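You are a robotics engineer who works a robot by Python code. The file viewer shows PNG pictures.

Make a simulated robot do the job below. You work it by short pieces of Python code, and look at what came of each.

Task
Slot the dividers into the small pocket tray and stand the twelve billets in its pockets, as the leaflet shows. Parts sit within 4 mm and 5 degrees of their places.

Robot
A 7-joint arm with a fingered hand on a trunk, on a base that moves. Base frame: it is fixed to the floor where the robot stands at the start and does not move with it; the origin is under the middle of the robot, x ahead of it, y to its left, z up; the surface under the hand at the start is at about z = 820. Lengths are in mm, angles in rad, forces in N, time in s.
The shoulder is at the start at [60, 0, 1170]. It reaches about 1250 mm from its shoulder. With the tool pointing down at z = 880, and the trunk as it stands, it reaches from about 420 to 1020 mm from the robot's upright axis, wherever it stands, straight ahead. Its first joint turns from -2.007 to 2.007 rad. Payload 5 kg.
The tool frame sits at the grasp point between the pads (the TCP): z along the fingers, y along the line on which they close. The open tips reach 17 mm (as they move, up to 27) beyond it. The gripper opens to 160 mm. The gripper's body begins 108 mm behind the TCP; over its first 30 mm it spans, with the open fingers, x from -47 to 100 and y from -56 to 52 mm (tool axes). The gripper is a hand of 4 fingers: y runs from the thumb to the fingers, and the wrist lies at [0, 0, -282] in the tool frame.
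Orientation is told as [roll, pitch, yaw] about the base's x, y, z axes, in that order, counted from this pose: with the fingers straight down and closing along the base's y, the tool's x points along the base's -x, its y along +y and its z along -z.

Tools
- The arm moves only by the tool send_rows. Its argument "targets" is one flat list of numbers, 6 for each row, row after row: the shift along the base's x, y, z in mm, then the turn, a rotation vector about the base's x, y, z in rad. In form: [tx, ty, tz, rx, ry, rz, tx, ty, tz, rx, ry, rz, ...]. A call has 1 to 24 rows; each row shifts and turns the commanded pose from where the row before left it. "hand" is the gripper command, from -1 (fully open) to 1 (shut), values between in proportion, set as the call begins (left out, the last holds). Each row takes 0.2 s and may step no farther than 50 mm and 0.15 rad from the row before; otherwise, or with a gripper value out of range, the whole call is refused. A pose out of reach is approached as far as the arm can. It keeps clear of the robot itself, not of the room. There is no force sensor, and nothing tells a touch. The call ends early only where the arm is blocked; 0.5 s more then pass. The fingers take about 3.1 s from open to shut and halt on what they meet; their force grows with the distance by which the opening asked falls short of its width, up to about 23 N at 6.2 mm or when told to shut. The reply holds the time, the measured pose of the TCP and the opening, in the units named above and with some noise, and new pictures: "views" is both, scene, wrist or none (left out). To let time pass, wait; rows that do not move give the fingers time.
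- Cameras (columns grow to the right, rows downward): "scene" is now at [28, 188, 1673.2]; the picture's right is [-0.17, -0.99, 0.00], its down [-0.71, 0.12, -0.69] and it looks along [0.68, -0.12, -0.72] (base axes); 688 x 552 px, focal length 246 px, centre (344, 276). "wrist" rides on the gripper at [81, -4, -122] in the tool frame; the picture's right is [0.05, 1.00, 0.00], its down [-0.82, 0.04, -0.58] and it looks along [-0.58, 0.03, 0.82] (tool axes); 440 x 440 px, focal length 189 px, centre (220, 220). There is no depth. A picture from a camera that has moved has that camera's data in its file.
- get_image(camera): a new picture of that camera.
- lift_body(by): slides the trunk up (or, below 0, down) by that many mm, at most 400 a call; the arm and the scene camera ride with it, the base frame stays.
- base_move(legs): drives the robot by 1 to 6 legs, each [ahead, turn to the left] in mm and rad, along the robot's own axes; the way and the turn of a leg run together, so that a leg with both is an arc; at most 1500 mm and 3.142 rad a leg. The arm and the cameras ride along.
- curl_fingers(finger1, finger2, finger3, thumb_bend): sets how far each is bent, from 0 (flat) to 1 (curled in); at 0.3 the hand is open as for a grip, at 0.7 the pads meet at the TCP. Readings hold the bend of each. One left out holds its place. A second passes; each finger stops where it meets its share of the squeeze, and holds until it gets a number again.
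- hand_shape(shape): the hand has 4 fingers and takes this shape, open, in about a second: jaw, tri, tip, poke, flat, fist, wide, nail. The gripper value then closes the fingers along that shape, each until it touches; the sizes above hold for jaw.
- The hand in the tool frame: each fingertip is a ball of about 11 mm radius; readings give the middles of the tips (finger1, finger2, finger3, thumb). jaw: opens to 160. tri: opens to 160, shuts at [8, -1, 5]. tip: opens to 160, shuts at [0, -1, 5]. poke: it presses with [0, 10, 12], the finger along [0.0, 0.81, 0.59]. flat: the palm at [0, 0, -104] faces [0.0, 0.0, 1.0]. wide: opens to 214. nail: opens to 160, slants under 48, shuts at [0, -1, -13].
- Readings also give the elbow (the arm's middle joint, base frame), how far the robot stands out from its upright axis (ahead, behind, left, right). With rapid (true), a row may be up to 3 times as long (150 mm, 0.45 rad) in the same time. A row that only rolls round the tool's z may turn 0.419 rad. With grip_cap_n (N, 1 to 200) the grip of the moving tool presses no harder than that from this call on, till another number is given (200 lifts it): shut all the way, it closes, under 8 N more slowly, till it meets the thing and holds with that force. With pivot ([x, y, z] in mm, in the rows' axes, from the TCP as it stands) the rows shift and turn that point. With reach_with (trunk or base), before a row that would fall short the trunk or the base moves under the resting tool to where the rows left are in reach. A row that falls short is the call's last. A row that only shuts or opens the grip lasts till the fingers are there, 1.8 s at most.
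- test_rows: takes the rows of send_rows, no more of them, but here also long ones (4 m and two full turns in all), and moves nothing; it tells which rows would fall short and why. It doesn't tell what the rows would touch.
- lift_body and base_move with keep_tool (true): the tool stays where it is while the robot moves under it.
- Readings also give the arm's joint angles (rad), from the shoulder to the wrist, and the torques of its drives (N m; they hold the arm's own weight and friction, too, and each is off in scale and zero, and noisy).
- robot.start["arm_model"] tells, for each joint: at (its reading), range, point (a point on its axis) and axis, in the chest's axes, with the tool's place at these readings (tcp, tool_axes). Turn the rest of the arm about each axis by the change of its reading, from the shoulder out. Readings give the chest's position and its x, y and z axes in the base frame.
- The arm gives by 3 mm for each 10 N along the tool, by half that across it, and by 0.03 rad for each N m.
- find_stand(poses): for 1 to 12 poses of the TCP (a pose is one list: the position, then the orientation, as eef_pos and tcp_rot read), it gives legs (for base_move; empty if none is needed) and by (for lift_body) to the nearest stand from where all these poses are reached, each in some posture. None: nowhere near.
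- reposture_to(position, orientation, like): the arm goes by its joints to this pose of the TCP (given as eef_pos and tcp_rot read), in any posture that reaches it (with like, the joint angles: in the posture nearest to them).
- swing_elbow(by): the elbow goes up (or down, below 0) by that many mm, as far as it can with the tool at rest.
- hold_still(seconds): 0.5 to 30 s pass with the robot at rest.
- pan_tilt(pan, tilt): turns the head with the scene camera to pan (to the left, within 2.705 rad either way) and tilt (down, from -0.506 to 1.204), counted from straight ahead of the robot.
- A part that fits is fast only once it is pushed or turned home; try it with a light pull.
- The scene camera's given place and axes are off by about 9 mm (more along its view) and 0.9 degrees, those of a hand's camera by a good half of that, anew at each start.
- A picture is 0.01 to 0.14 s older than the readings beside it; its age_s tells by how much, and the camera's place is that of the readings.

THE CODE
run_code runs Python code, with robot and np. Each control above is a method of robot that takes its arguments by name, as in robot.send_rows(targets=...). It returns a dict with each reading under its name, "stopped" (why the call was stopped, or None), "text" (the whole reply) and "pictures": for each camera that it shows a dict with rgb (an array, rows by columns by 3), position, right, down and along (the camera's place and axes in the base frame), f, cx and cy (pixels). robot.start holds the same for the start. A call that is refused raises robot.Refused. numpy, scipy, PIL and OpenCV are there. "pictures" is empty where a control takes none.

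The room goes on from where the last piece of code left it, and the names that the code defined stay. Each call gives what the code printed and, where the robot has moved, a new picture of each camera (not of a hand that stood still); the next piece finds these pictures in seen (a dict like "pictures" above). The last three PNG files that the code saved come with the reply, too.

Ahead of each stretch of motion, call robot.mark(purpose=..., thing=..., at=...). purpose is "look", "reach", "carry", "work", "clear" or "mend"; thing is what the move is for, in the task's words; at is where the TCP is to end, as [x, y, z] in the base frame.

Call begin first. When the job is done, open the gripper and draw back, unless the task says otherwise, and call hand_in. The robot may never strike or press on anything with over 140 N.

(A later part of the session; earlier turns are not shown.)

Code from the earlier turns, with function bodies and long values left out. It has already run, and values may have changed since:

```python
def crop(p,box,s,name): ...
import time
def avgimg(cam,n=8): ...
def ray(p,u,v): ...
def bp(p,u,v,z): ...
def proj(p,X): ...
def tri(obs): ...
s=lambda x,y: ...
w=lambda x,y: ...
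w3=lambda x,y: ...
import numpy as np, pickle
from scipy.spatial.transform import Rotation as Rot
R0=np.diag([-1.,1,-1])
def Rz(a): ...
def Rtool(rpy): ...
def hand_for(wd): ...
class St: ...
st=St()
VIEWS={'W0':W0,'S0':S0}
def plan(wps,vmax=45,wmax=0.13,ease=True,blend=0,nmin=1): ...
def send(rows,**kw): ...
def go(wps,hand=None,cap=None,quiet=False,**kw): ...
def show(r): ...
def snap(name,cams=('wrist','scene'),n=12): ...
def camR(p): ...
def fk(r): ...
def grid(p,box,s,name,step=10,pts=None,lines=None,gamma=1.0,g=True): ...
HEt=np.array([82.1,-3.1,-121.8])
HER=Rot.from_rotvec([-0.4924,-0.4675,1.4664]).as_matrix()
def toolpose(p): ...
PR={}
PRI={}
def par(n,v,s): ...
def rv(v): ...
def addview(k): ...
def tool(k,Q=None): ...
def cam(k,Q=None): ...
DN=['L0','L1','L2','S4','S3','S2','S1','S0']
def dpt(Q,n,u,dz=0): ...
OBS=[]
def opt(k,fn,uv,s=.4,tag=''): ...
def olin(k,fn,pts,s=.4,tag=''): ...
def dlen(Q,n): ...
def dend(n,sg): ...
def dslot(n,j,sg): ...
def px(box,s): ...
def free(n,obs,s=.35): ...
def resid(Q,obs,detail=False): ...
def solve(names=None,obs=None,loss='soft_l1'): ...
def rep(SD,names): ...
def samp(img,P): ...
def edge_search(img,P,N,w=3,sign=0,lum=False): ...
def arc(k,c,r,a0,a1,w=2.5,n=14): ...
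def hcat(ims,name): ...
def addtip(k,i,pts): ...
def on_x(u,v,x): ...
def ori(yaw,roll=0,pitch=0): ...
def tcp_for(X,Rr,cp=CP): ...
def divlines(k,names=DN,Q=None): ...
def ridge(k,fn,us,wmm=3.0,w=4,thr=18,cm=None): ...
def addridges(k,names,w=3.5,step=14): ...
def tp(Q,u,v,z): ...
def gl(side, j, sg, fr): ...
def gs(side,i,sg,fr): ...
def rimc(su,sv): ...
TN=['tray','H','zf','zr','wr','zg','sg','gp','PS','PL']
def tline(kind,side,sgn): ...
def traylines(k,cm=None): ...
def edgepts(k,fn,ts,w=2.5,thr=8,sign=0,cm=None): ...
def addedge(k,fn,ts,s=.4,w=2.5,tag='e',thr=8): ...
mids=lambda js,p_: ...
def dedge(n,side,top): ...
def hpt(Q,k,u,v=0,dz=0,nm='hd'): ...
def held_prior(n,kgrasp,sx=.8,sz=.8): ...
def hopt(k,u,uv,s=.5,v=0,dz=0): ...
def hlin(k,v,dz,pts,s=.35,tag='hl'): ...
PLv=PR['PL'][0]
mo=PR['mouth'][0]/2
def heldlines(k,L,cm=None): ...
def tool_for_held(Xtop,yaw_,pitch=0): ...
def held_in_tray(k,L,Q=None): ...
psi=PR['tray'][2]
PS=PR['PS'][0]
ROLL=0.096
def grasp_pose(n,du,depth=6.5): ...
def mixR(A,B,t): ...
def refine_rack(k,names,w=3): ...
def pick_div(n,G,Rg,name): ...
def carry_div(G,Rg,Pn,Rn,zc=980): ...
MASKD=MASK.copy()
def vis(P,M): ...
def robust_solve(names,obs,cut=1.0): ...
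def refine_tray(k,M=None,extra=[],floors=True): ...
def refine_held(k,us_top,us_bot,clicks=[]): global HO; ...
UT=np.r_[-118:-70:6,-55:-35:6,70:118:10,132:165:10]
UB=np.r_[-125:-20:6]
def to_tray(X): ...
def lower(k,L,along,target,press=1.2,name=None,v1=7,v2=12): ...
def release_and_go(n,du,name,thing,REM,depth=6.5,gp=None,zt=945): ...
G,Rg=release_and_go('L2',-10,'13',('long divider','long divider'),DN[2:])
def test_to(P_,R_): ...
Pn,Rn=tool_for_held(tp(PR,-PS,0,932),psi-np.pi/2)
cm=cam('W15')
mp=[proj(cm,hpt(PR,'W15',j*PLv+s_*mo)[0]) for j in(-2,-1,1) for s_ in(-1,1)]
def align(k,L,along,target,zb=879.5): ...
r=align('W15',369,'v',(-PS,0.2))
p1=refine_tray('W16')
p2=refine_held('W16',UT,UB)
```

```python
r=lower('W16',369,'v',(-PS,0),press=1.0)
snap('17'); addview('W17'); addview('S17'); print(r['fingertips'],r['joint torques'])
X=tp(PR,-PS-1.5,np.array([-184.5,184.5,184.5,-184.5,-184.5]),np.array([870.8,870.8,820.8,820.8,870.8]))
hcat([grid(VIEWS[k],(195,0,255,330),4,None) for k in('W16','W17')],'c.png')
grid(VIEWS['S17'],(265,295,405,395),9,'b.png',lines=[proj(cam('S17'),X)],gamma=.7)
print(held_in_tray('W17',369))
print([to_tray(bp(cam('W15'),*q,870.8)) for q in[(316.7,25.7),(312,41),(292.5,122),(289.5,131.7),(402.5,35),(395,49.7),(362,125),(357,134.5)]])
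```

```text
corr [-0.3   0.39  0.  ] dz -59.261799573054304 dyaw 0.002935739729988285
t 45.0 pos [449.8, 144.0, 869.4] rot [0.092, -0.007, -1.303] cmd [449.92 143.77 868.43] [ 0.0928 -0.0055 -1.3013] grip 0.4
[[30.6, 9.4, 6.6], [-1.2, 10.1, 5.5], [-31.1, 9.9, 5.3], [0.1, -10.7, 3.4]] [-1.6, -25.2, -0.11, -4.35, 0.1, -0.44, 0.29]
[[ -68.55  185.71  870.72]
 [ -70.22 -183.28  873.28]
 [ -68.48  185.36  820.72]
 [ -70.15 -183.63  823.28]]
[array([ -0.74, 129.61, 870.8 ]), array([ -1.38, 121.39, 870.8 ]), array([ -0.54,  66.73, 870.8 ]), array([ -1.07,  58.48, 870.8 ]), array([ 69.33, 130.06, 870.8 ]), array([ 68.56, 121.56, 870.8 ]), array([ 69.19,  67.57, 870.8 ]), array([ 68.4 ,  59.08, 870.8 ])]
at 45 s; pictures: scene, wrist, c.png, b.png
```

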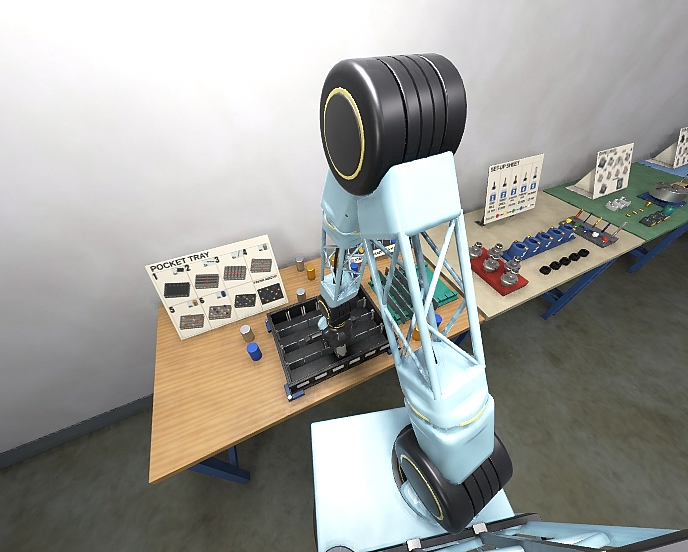

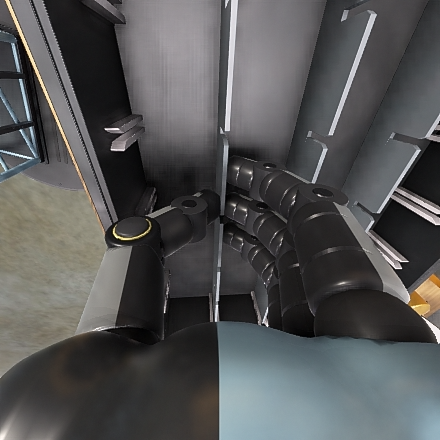

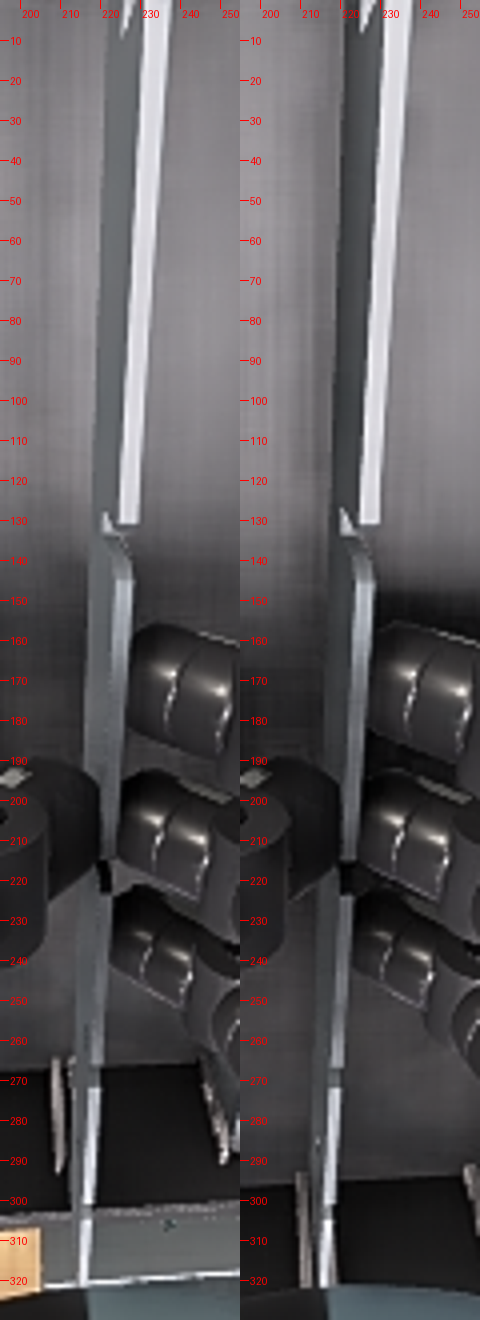

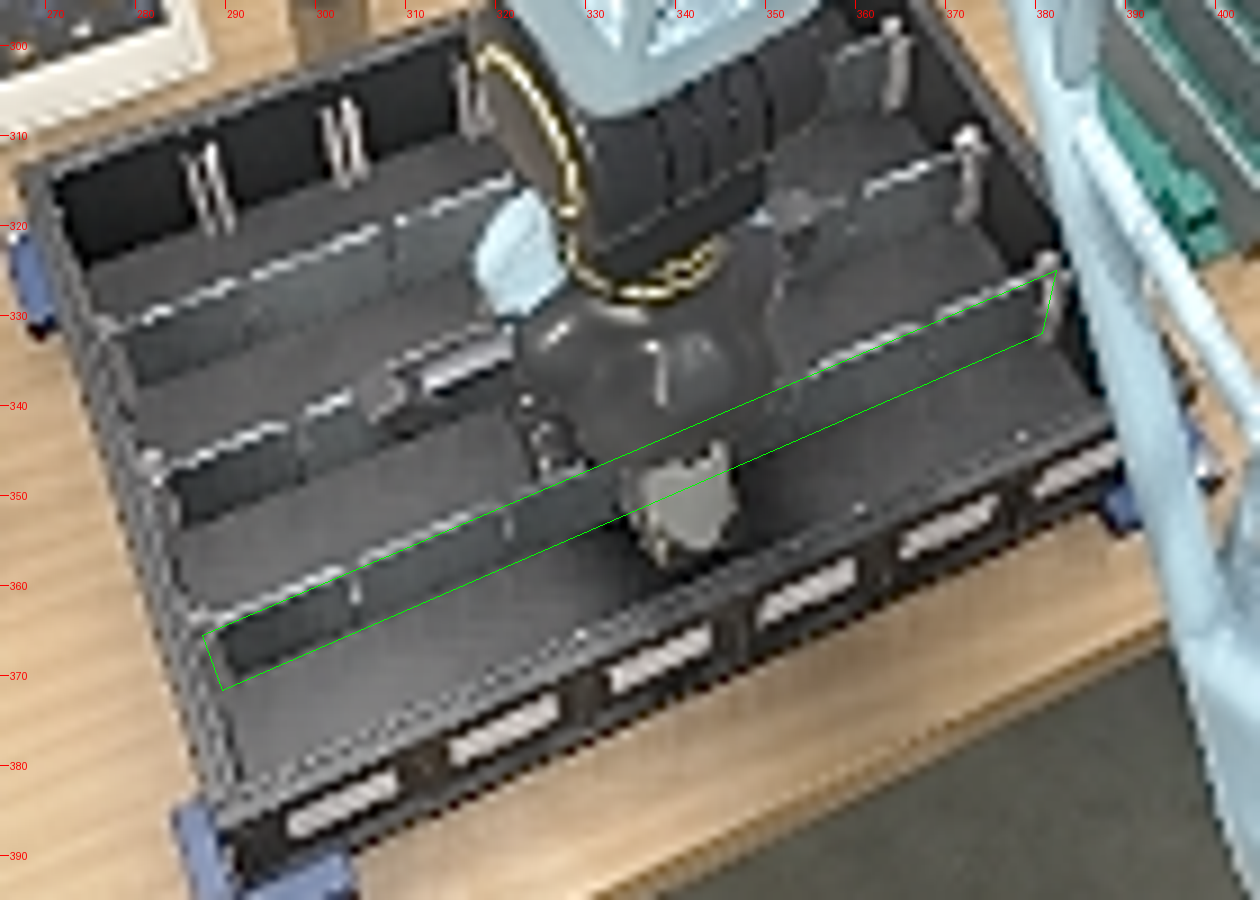

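```python
G,Rg=release_and_go('S4',-16,'18',('long divider','short divider'),DN[3:])
```

```text
t 46.4 pos [448.9, 144.1, 868.7] rot [0.092, -0.007, -1.303] cmd [449.92 143.77 868.43] [ 0.0928 -0.0055 -1.3013] grip 12.1
t 50.5 pos [682.0, -262.7, 900.0] rot [0.098, 0.004, 0.284] cmd [ 682.89 -261.52  900.87] [0.096  0.     0.2855] grip 12.3
[[30.3, 15.6, 6.2], [0.3, 16.1, 6.0], [-30.5, 16.4, 6.0], [0.6, -18.5, 4.1]]
cost 14.08135411127056 n 52
rS4 16 -0.01; rS3 10 0.04; rS2 8 0.12; rS1 9 0.02; rS0 9 0.0; 
act-cmd [-0.84 -0.11 -0.14] [-0.08  5.87 -0.79]
S4 in tool [[ 29.14   0.22   5.01]
 [ -0.86   0.28   4.84]
 [-30.86   0.33   4.68]]
at 51 s; pictures: scene, wrist, a.png, b.png
```

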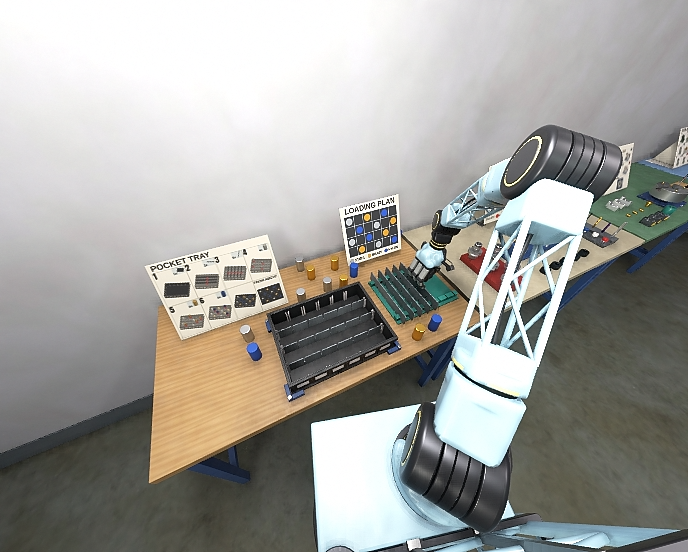

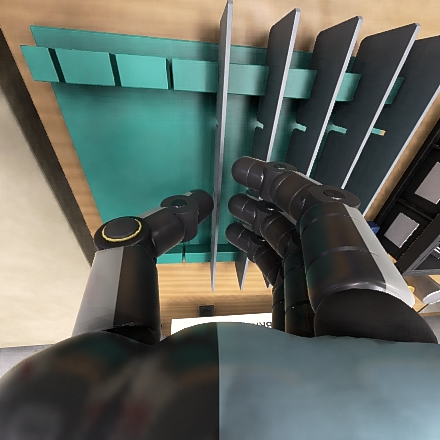

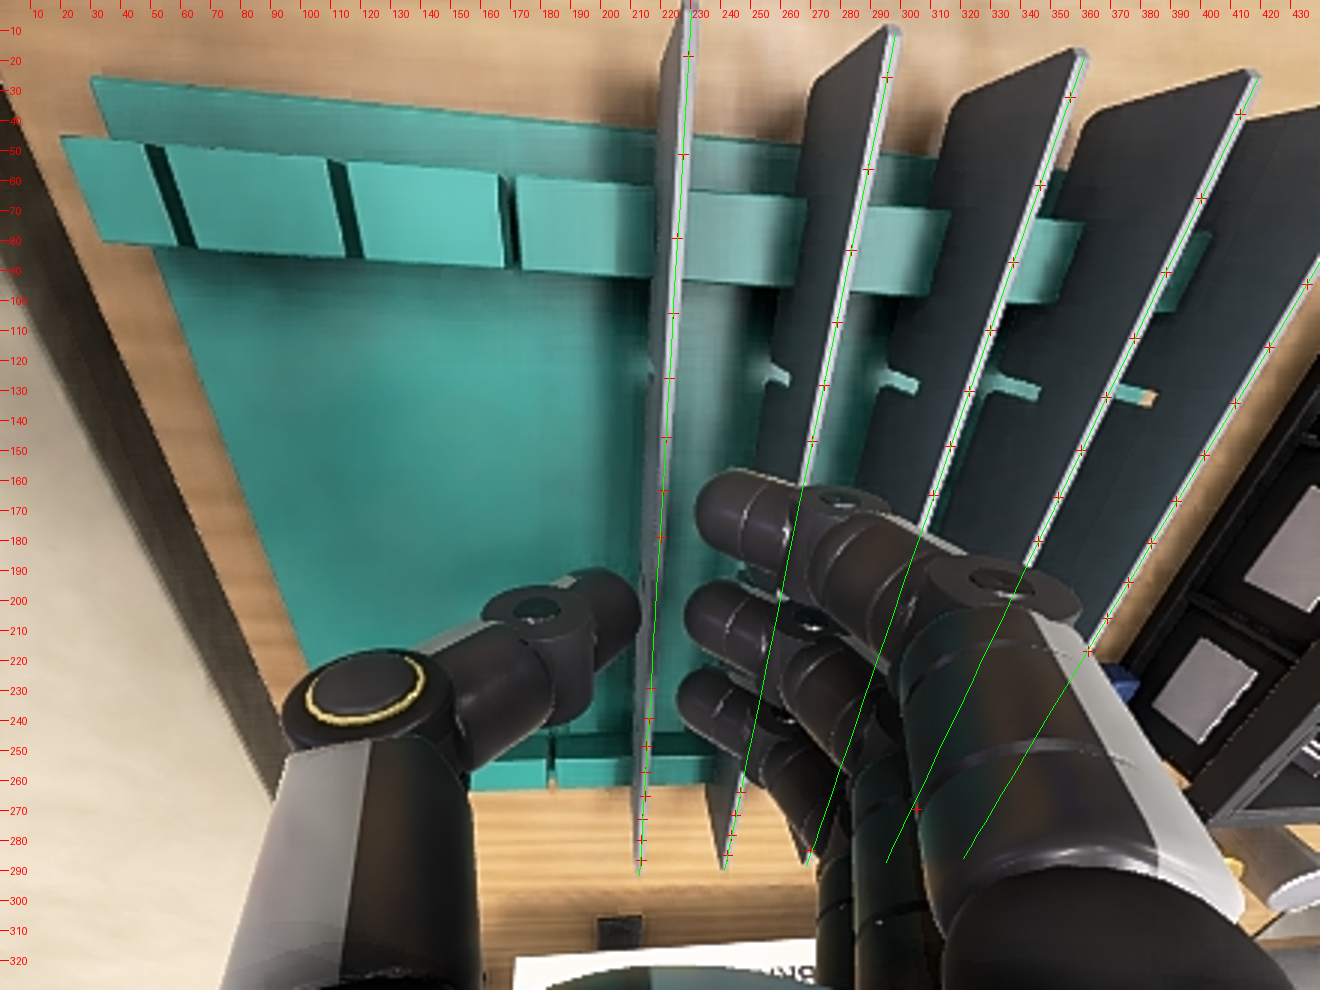

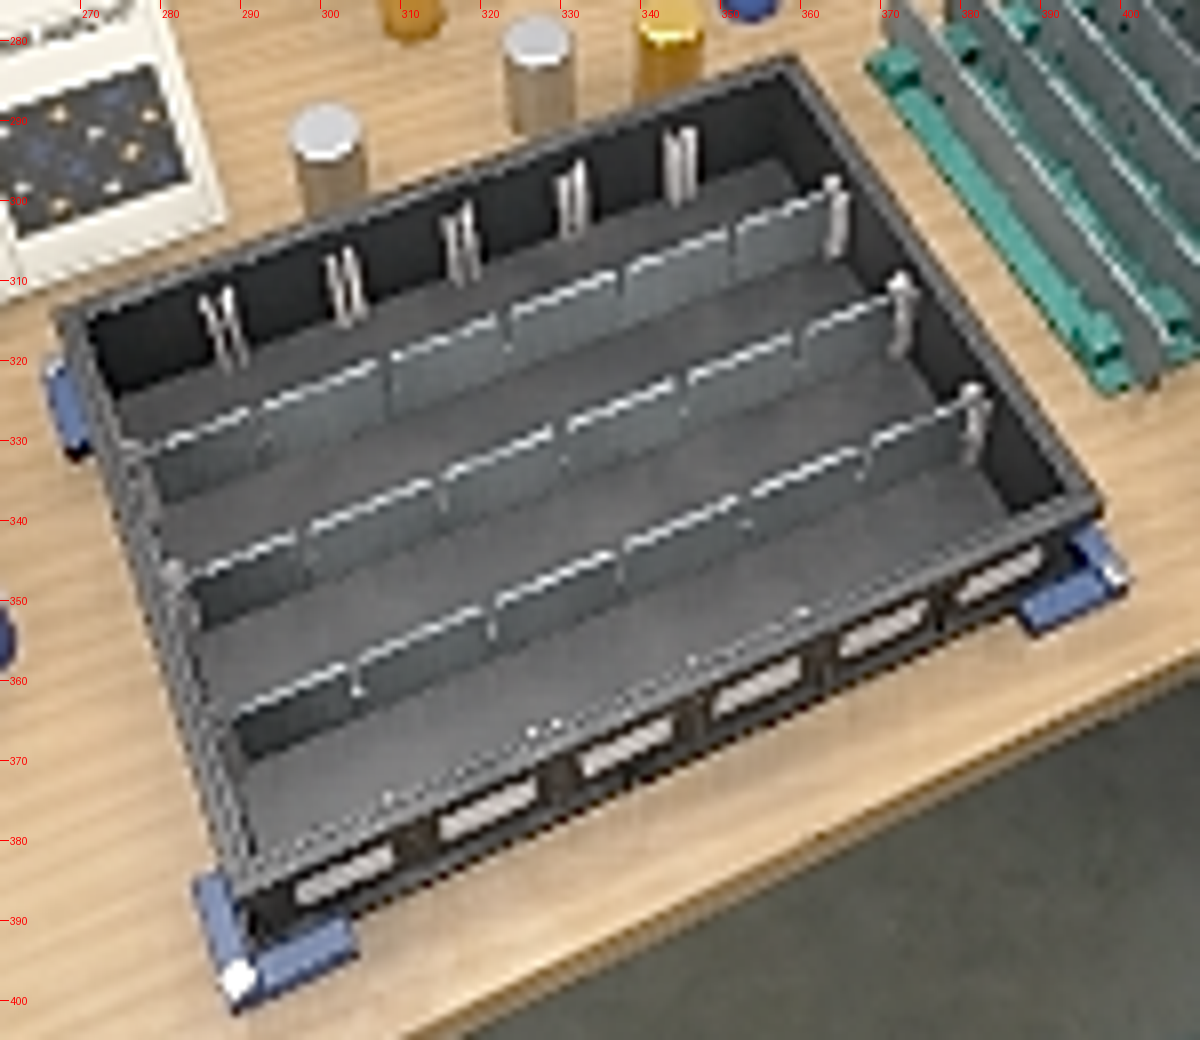

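```python
def on_div(k,n,uv,side=-1):
    cm=cam(k); c=PR['rack']; M=Rz(c[2]); o=(cm['position']-dpt(PR,n,0)[0])@M; d=ray(cm,*uv)@M; return o+d*(side*1.5-o[1])/d[1]
cm=cam('W18'); L=[]
for n in DN[3:]:
    for u in(-PS,0,PS):
        for du in(-2,2): L.append(proj(cm,np.vstack([dedge(n,-1,0)(PR,[u+du]),dedge(n,-1,0)(PR,[u+du])+[0,0,25]])))
    for u in(-135,135): L.append(proj(cm,np.vstack([dedge(n,-1,0)(PR,[u]),dedge(n,-1,1)(PR,[u])])))
grid(VIEWS['W18'],(200,0,440,150),5.5,'a.png',lines=L,gamma=.7)
grid(VIEWS['W18'],(200,230,290,310),10,'b.png',lines=L,gamma=.7)
```

```text
at 51 s; pictures: a.png, b.png
```

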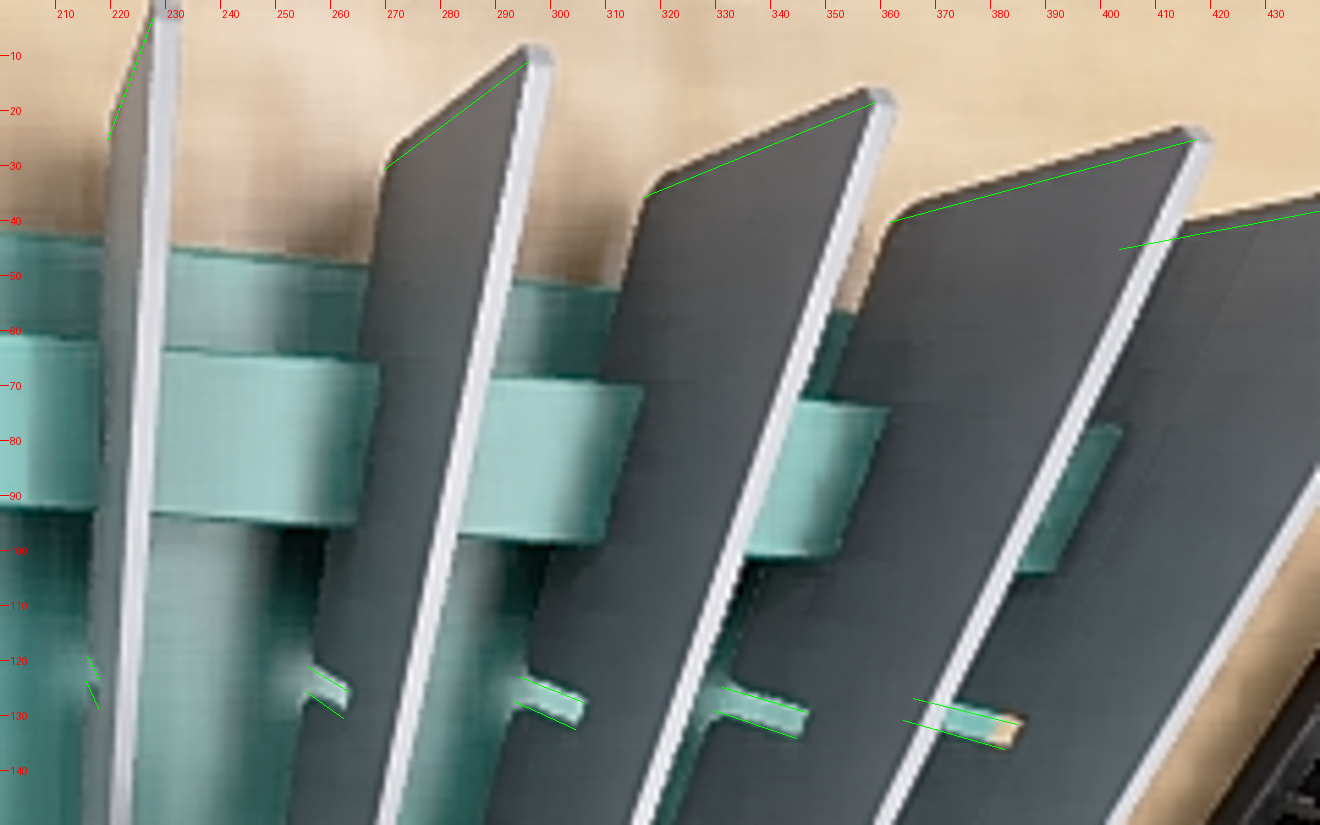

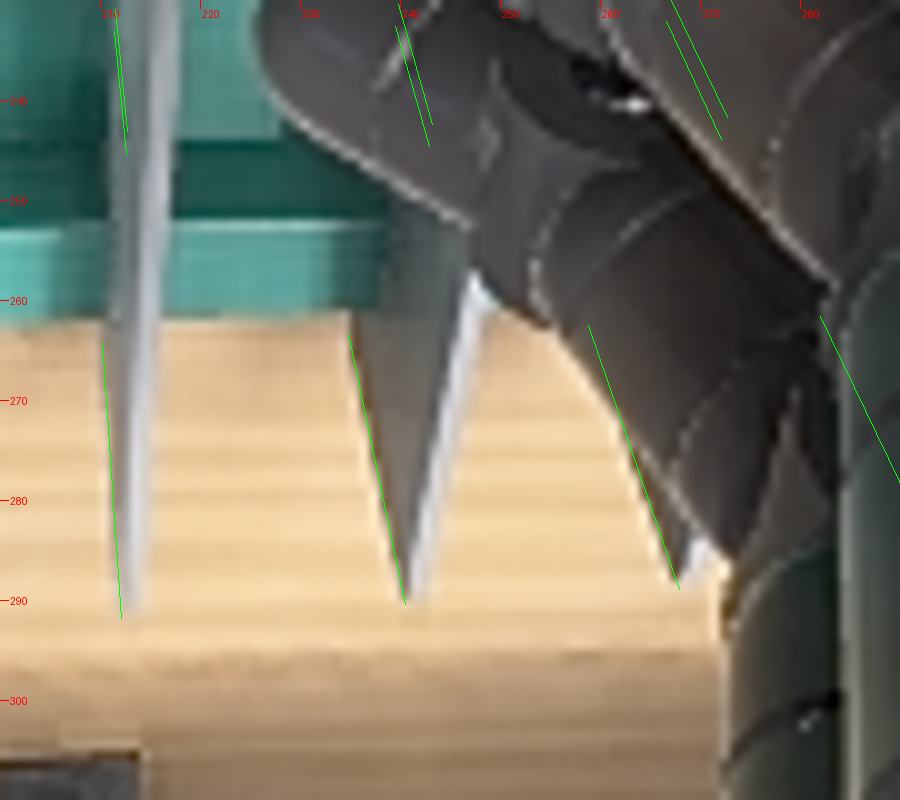

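```python
for n in DN[3:]: PR[n][0]-=0.4
HD0=np.array([-9.9,.35,-2,-.096,0,.003]); LSs=273
UTS=np.r_[-118:-35:6,62:132:8]; UBS=np.r_[-128:-76:5,-62:-24:5]
def short_to_hover(n,G,Rg,j,nm):
    pick_div(n,G,Rg,nm+'g')
    Pn,Rn=tool_for_held(tp(PR,-.3,j*PLv+.3,945),psi)
    robot.mark(purpose='carry',thing='short divider',at=list(map(float,Pn+[0,0,-74])))
    mid=lambda t,z:np.r_[((1-t)*G+t*Pn)[:2],z]; zc=972
    r=go([(G+[0,0,25],Rg,15),(G+[0,0,85],Rg,35),(mid(.08,zc),Rg,45),(mid(.93,zc),Rn,48),(mid(1,zc-12),Rn,25),(Pn,Rn,15)],blend=1); print(r['joint angles'])
    snap(nm); k='W'+nm; addview(k); addview('S'+nm); return k
def longlines(k):
    cm=cam(k); L=[]
    for i in(-1,0,1):
        for j in range(-3,3):
            X=tp(PR,i*PS,np.linspace(max(-185,j*PLv+mo),min(185,(j+1)*PLv-mo),4),870.8); X=X[(X-cm['position'])@cm['along']>30]
            if len(X)>1: L.append(proj(cm,X))
    return L
k=short_to_hover('S4',G,Rg,2,'19')
grid(VIEWS[k],(0,0,440,330),3,'a.png',lines=traylines(k)+longlines(k)+heldlines(k,LSs),gamma=.7)
grid(VIEWS[k],(0,0,440,330),3,'b.png',gamma=.7)
print(held_in_tray(k,LSs))
```

```text
t 52.7 pos [683.9, -260.9, 872.4] rot [0.096, 0.003, 0.284] cmd [ 682.89 -261.52  872.87] [0.096  0.     0.2855] grip 0.0
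[[28.9, 9.6, 6.4], [0.2, 9.9, 5.9], [-30.2, 10.2, 5.6], [-0.1, -12.5, 4.0]]
prior [-14.694   0.677  -1.688  -0.096  -0.004   0.001]
t 56.9 pos [471.0, 271.7, 943.0] rot [0.096, 0.003, 0.284] cmd [470.16 270.77 943.34] [0.096  0.004  0.2841] grip 0.0
[-0.176, 0.433, 0.407, 2.26, -0.164, 0.464, -1.162]
[[-135.53  126.36  944.58]
 [ 137.47  126.51  944.45]
 [-135.55  126.33  894.58]
 [ 137.45  126.48  894.45]]
at 57 s; pictures: scene, wrist, a.png, b.png
```

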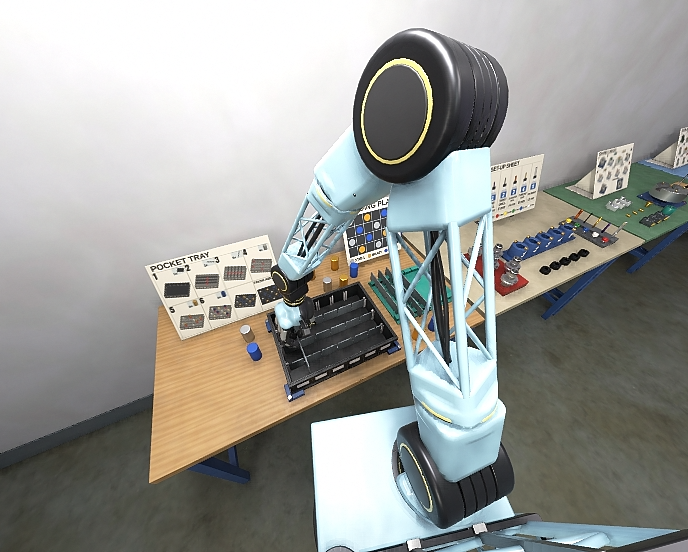

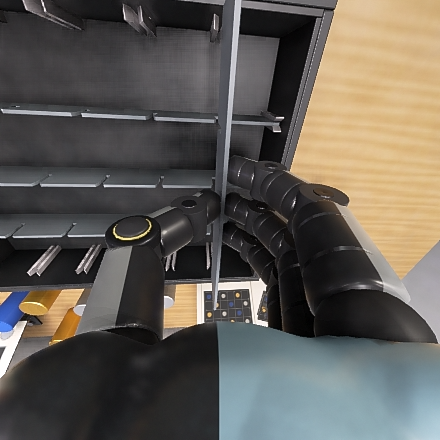

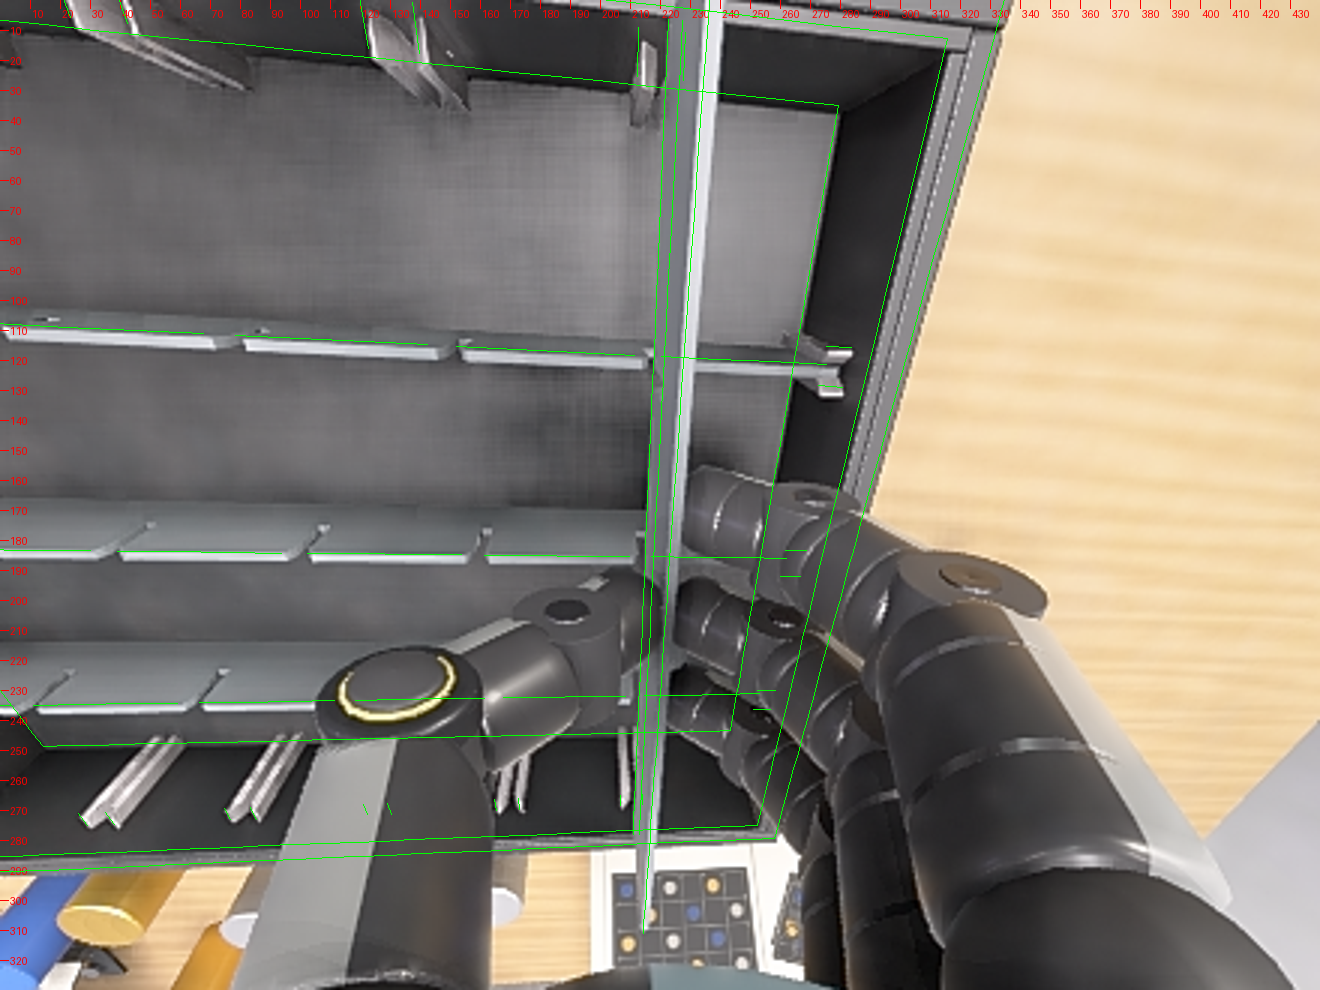

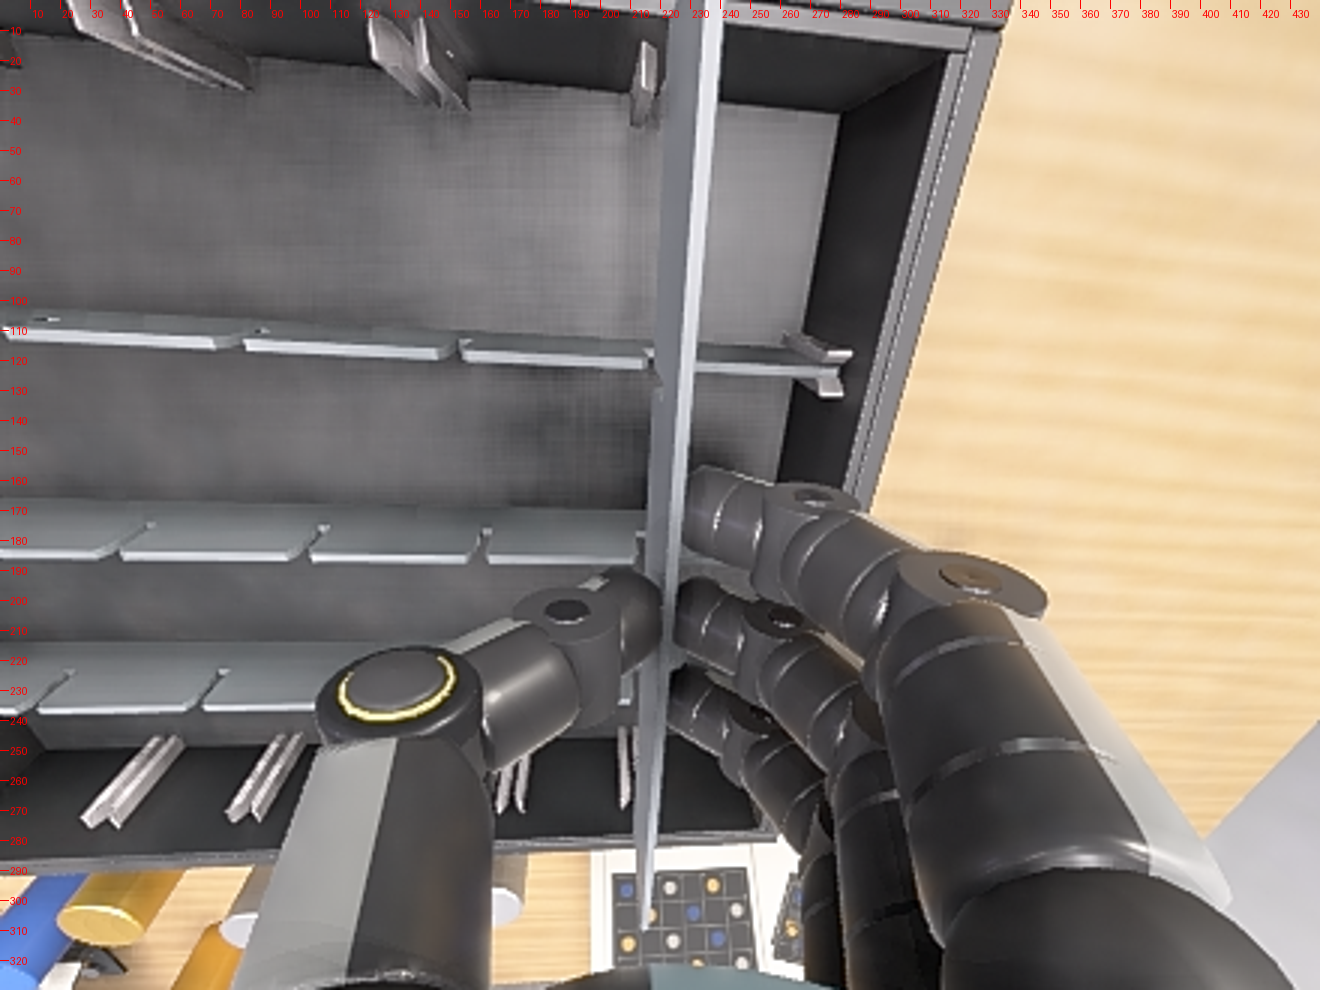

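```python
k='W19'; a19=px((0,0),3)
grid(VIEWS[k],(100,0,340,140),5.5,'a.png',gamma=.7); grid(VIEWS[k],(0,160,230,300),5.8,'b.png',gamma=.7)
p=VIEWS[k]; R=Rtool(p['read']['tcp_rot']); print(p['read']['eef_pos'],p['position']-R@HEt,fk(p['read'])[0],p['cmd'][0],p['read']['chest position'])
print(p['read']['tcp_rot'],Rot.from_matrix(camR(p)@HER.T@R0).as_euler('xyz')*1000,Rot.from_matrix(fk(p['read'])[1]@R0).as_euler('xyz')*1000)
d=np.abs(VIEWS['S18']['rgb']-VIEWS['S0']['rgb']); grid(np.clip(128+2*(VIEWS['S18']['rgb']-VIEWS['S0']['rgb']),0,255),(230,240,460,410),5,'c.png')
```

```text
[471.0, 271.7, 943.0] [471.83 272.57 943.01] [470.46 272.01 942.66] [470.16 270.77 943.34] [-0.1, 0.5, 1170.0]
[0.096, 0.003, 0.284] [ 94.34   6.14 285.21] [ 95.93   4.09 284.64]
at 57 s; pictures: a.png, b.png, c.png
```

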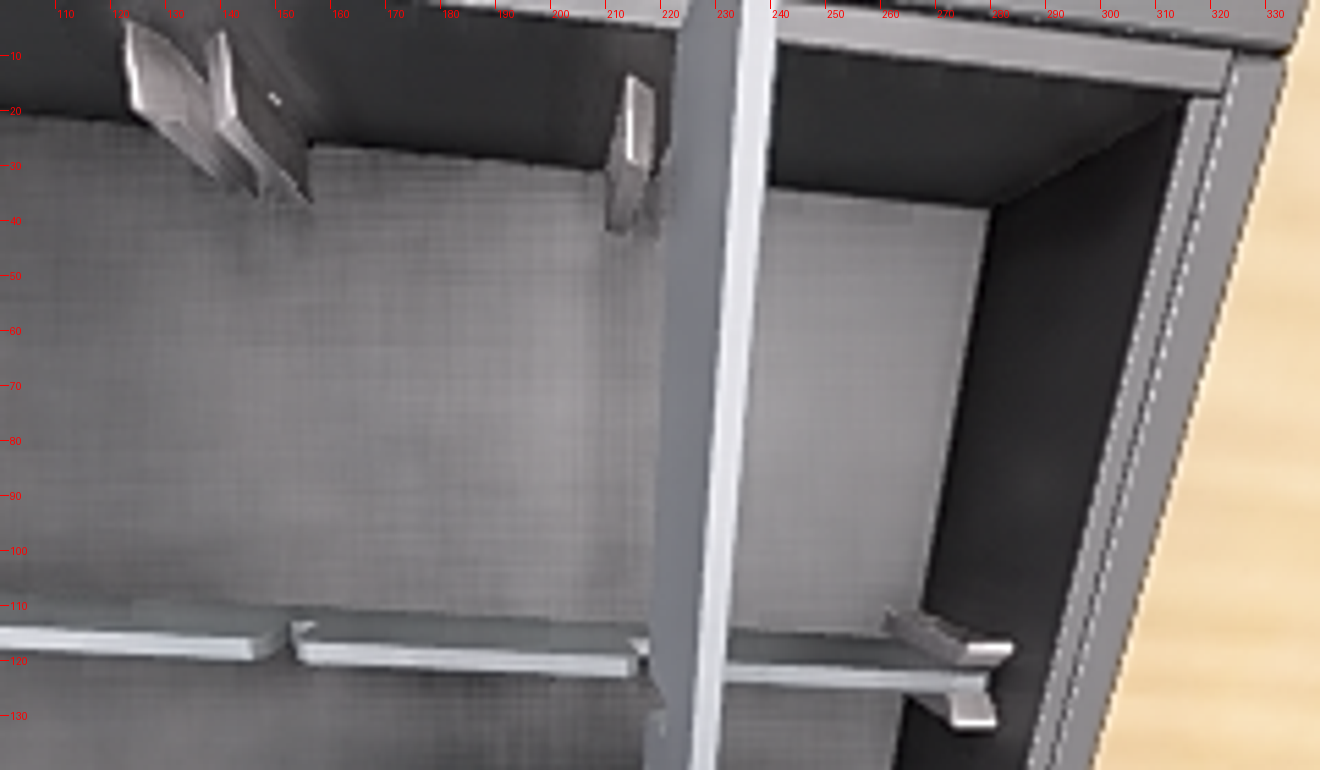

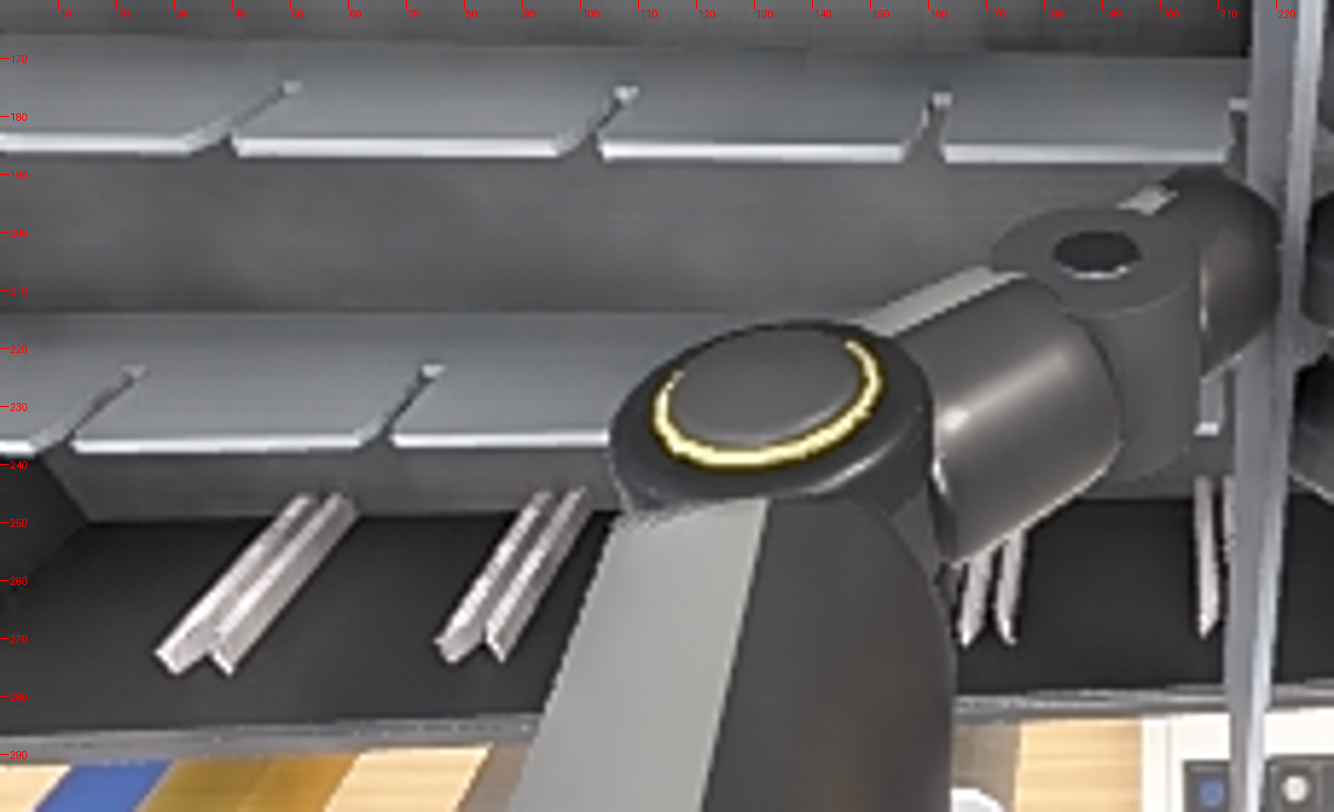

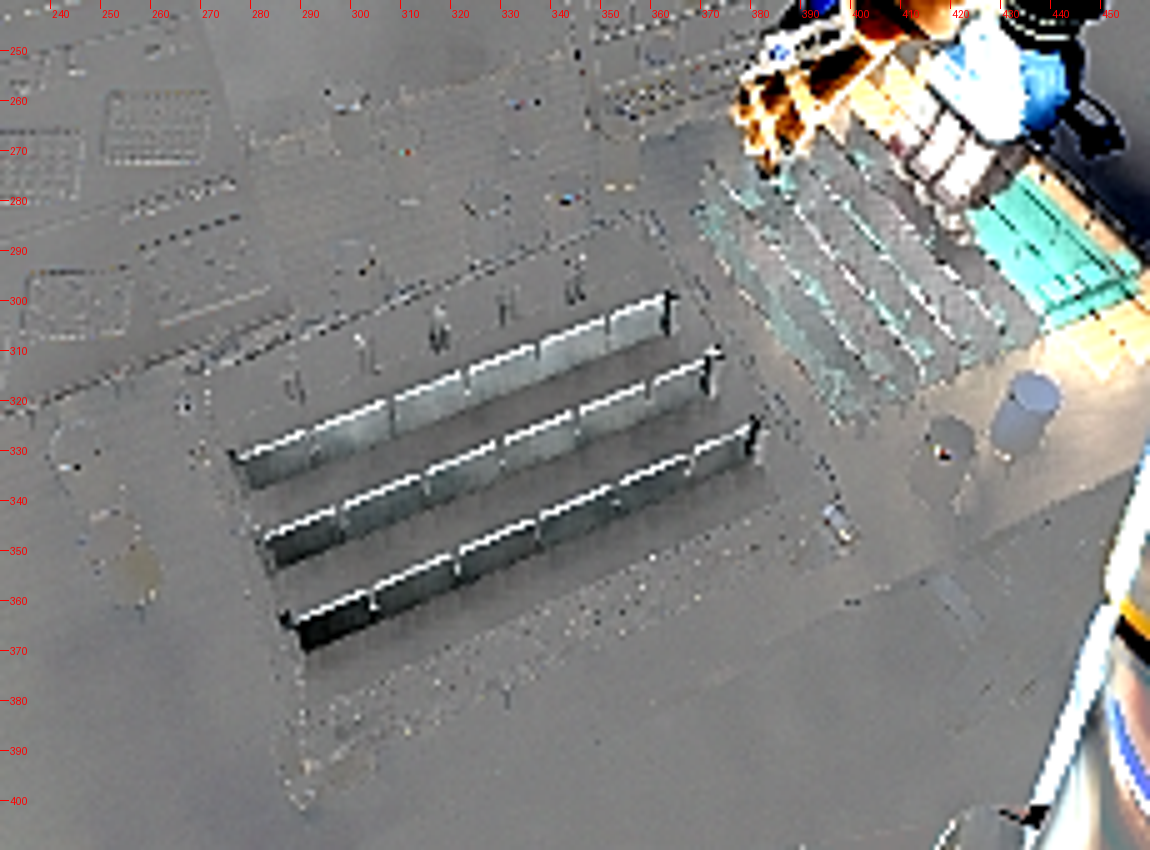

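```python
def toolpose(p,usecmd=True):
    r=p['read']; R1=camR(p)@HER.T; R2=Rtool(r['tcp_rot']); t3,R3=fk(r)
    R=Rot.from_matrix(np.array([R1,R2,R3])).mean(weights=[1,1,.7]).as_matrix()
    t1=p['position']-R@HEt; ts=[t1,np.array(r['eef_pos']),t3]; w=[1,1,.7]
    if 'cmd' in p and np.linalg.norm(p['cmd'][0]-np.average(ts,0,w))<2.6: ts.append(p['cmd'][0]); w.append(1.)
    return np.average(ts,0,w),R
# update the reported mount from all views so far
ks=[k_ for k_ in VIEWS if k_[0]=='W']
Ts=np.array([Rtool(VIEWS[k_]['read']['tcp_rot']).T@(VIEWS[k_]['position']-VIEWS[k_]['read']['eef_pos']) for k_ in ks]); Rs=Rot.from_matrix(np.array([Rtool(VIEWS[k_]['read']['tcp_rot']).T@camR(VIEWS[k_]) for k_ in ks]))
print(len(ks),Ts.mean(0),Ts.std(0),Rs.mean().as_rotvec()*1000,(Rs*Rs.mean().inv()).as_rotvec().std(0)*1000)
oldt,oldR=HEt+PR['he'][:3],rv(PR['he'][3:])@HER
HEt=Ts.mean(0); HER=Rs.mean().as_matrix(); PR['he']=np.r_[oldt-HEt,Rot.from_matrix(oldR@HER.T).as_rotvec()]
for k_ in ks:
    if 'tp' in VIEWS[k_]:
        t0,R0_=tool(k_); VIEWS[k_]['tp']=toolpose(VIEWS[k_]); t1,R1=VIEWS[k_]['tp']; PR['v'+k_]=np.r_[t0-t1,Rot.from_matrix(R0_@R1.T).as_rotvec()]; PRI['v'+k_]=(np.zeros(6),np.array([.5,.5,.5,.0013,.0013,.0013]))
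n0=len(OBS)
aa=px((100,0),5.5); bb=px((0,160),5.8)
for j,sg,wl,fe in[(1,-1,(128,25),(134,107)),(1,1,(221,33),(229,118)),(2,-1,(633,77),(630,162))]: opt(k,gl(-1,j,sg,0),aa(*wl),.6,'g');opt(k,gl(-1,j,sg,1),aa(*fe),.6,'g')
for sg,wl,fe in[(-1,(1012,648),(968,647)),(1,(995,724),(953,723))]: opt(k,gs(1,-1,sg,0),aa(*wl),.5,'g');opt(k,gs(1,-1,sg,1),aa(*fe),.5,'g')
for j,sg,wl,fe in[(-2,-1,(175,673),(156,654)),(-2,1,(231,673),(214,654)),(-1,-1,(453,661),(436,642)),(-1,1,(502,660),(487,641)),(1,-1,(966,644),None),(1,1,(1013,643),None),(2,-1,(1206,636),None)]:
    opt(k,gl(1,j,sg,0),bb(*wl),.5,'g')
    if fe: opt(k,gl(1,j,sg,1),bb(*fe),.6,'g')
for i in(-1,0,1): par('T%d'%i,[0,0,0],[.8,1.5,.002])
def lpt(Q,i,v,dz=0):
    d=Q['T%d'%i]; v=np.atleast_1d(np.array(v,float)); return tp(Q,i*Q['PS'][0]+d[0]+d[2]*v,v+d[1],Q['zf'][0]+Q['DH'][0]+dz)
def lm(i,j,sg): return lambda Q:lpt(Q,i,j*Q['PL'][0]+sg*Q['mouth'][0]/2)[0]
for i,j,sg,q in[(-1,1,-1,aa(252,649)),(-1,1,1,aa(301,652)),(-1,2,-1,aa(635,666)),(0,-1,-1,bb(188,146)),(0,-1,1,bb(236,147)),(0,0,-1,bb(557,149)),(0,0,1,bb(603,151)),(0,1,-1,bb(905,152)),(0,1,1,bb(945,153)),(0,2,-1,bb(1227,154)),(1,-1,-1,bb(358,441)),(1,-1,1,bb(394,440)),(1,-2,1,bb(76,446))]: opt(k,lm(i,j,sg),q,.5,'lm')
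for kk,i,qs in[('W11',1,[(316.7,27.3),(312,43),(292.5,122.3),(289.5,132)]),('W15',0,[(316.7,25.7),(312,41),(292.5,122),(289.5,131.7)]),('W15',1,[(402.5,35),(395,49.7),(362,125),(357,134.5)])]:
    for (j,sg),q in zip([(2,1),(2,-1),(1,1),(1,-1)],qs): opt(kk,lm(i,j,sg),q,.6,'lm')
PRI['vW19']=(np.zeros(6),np.array([1.5,1.5,1,.003,.003,.003])); solve(['vW19'],[o for o in OBS[n0:] if o[0]==k]); print(PR['vW19']*[1,1,1,1e3,1e3,1e3]); PRI['vW19']=(np.zeros(6),np.array([.5,.5,.5,.0013,.0013,.0013]))
def floor_obs(k,M=MASKD,w=2.0):
    obs=[]
    for side,sgn in[('u',-1),('u',1),('v',-1),('v',1)]:
        fn=tline('floor',side,sgn); p_=PR['PL'][0] if side=='u' else PR['PS'][0]
        ts=np.array([j*p_+d*p_ for j in (range(-3,3) if side=='u' else range(-2,2)) for d in(.3,.4,.5,.6,.7)])
        pts=vis(edgepts(k,lambda t:fn(PR,t),ts,w,14),M)
        if len(pts)>2: obs.append((k,fn,'l',pts,.4,'fl'+side+str(sgn)))
    return obs
def long_obs(k,ii=(-1,0,1),M=MASKD,w=2.5):
    obs=[]
    for i in ii:
        pts=vis(ridge(k,lambda v:lpt(PR,i,v),[j*PLv+d*PLv for j in range(-3,3) for d in(.25,.5,.75)],w=w,thr=10),M)
        if len(pts)>2: obs.append((k,(lambda i:lambda Q:lpt(Q,i,[-60,60]))(i),'l',pts,.4,'T%d'%i))
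    return obs
def prune(obs,cut):
    out=[]
    for o,e in zip(obs,resid(PR,obs,True)):
        keep=np.abs(e-np.median(e))<cut
        if keep.sum()>1: out.append((o[0],o[1],'l',o[3][keep],o[4],o[5]))
    return out
for kk,ii in[('W7',()),('W11',(1,)),('W15',(0,1)),('W19',(-1,0,1))]: OBS+=prune(floor_obs(kk)+long_obs(kk,ii),.7)
used=set(o[0] for o in OBS); names=[n for n in PR if n!='hd' and not(n[0]=='v' and n[1:] in VIEWS and n[1:] not in used)]
t0=time.time(); SD=solve(names); print(time.time()-t0); rep(SD,['he','sc']+TN+['DH','zt','rack','T-1','T0','T1']+['v'+u for u in sorted(used)])
print([(o[0],o[5],len(e),round(float(np.median(e)),2)) for o,e in zip(OBS[n0:],resid(PR,OBS[n0:],True)) if o[2]=='l'])
print([(o[5],e.round(1)) for o,e in zip(OBS[n0:],resid(PR,OBS[n0:],True)) if o[2]=='p' and np.abs(e).max()>.7])
```

```text
21 [  81.88   -3.43 -122.17] [1.12 0.96 0.67] [-491.08 -466.26 1466.57] [1.61 1.36 1.37]
cost 71.12091685854635 n 68
[-1.16 -1.87  0.08  2.82  2.37  1.07]
cost 418.178417366964 n 1332
11.410019159317017
he [-0.4002 -1.8086 -7.4575  0.0022 -0.0059 -0.0048] +- [0.2912 0.2648 0.5196 0.0007 0.0008 0.0009]
sc [-1.4576  0.2762 -0.7831 -0.0075  0.0047  0.0133] +- [3.3624 4.6949 4.8192 0.0044 0.0046 0.0028]
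tray [519.9658 155.359    0.285 ] +- [0.3008 0.294  0.0009]
H [137.919  188.1026] +- [0.1892 0.2792]
zf [822.2385] +- [0.6096]
zr [892.267] +- [0.9722]
wr [11.3986] +- [0.5353]
zg [876.6746] +- [0.5958]
sg [5.7321] +- [0.0683]
gp [7.777] +- [0.1401]
PS [68.9023] +- [0.169]
PL [62.6856] +- [0.0838]
DH [49.7884] +- [0.2056]
zt [874.8555] +- [0.5936]
rack [ 692.0711 -236.9775    0.2841] +- [1.0876 0.4925 0.0018]
T-1 [ 0.2864  1.2719 -0.0009] +- [0.1955 0.3202 0.0012]
T0 [-0.7     0.3223 -0.0006] +- [0.1613 0.2188 0.0012]
T1 [ 0.4263  0.5015 -0.0006] +- [0.2455 0.2461 0.0012]
vS0 [-0.0074  0.0014 -0.0024 -0.0001  0.      0.0001] +- [0.499  0.4993 0.4994 0.0012 0.0012 0.0012]
vW0 [ 0.3597  0.3655 -0.2406  0.001   0.0006 -0.    ] +- [0.2744 0.3083 0.3271 0.001  0.001  0.0008]
vW1 [-0.0268  0.4126  0.2527  0.0001  0.0001  0.0003] +- [0.2805 0.286  0.2795 0.001  0.001  0.0008]
vW11 [ 0.2535  0.2548  0.0386 -0.0008 -0.0002  0.0001] +- [0.2851 0.3154 0.2508 0.001  0.0011 0.001 ]
vW15 [ 0.8642  0.3281  0.074  -0.0004 -0.      0.0001] +- [0.2835 0.308  0.2649 0.001  0.001  0.001 ]
vW19 [-0.5989 -0.6199 -0.2384 -0.0001  0.0004 -0.0001] +- [0.3719 0.3816 0.2735 0.0011 0.001  0.0008]
vW2 [-0.1692 -0.955  -0.0301 -0.0003  0.0008 -0.0005] +- [0.2967 0.2979 0.3055 0.001  0.001  0.0008]
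vW3 [-0.1166  0.3446 -0.0843  0.0005  0.0002 -0.0003] +- [0.299  0.3082 0.3118 0.0009 0.001  0.0008]
vW5 [-0.0668 -0.0732  0.2514 -0.0008  0.      0.0005] +- [0.2696 0.3226 0.2951 0.001  0.0011 0.0008]
vW6 [-0.1372 -0.246   0.3202 -0.0014 -0.0002 -0.0004] +- [0.2989 0.314  0.2863 0.001  0.0011 0.0008]
vW7 [-0.3582  0.1874 -0.3668  0.0005  0.0004  0.0002] +- [0.312  0.4101 0.2894 0.0011 0.0011 0.001 ]
[('W7', 'flu-1', 19, -0.02), ('W7', 'flu1', 11, 0.02), ('W7', 'flv-1', 8, 0.05), ('W11', 'flu-1', 15, -0.0), ('W11', 'flu1', 13, 0.03), ('W11', 'flv-1', 8, -0.02), ('W11', 'T1', 6, -0.05), ('W15', 'flu-1', 11, 0.01), ('W15', 'flu1', 14, 0.03), ('W15', 'flv-1', 8, -0.06), ('W15', 'T0', 6, -0.07), ('W15', 'T1', 7, 0.03), ('W19', 'flu-1', 14, 0.02), ('W19', 'flu1', 9, -0.15), ('W19', 'flv1', 9, -0.01), ('W19', 'T-1', 11, 0.02), ('W19', 'T0', 10, 0.07), ('W19', 'T1', 5, 0.21)]
[('g', array([0.9, 0.8])), ('g', array([0.8, 0.1])), ('lm', array([ 0.7, -0.1])), ('lm', array([-1.1,  0.2])), ('lm', array([-0.7,  0.1]))]
at 57 s; pictures: none, as the robot has not moved
```

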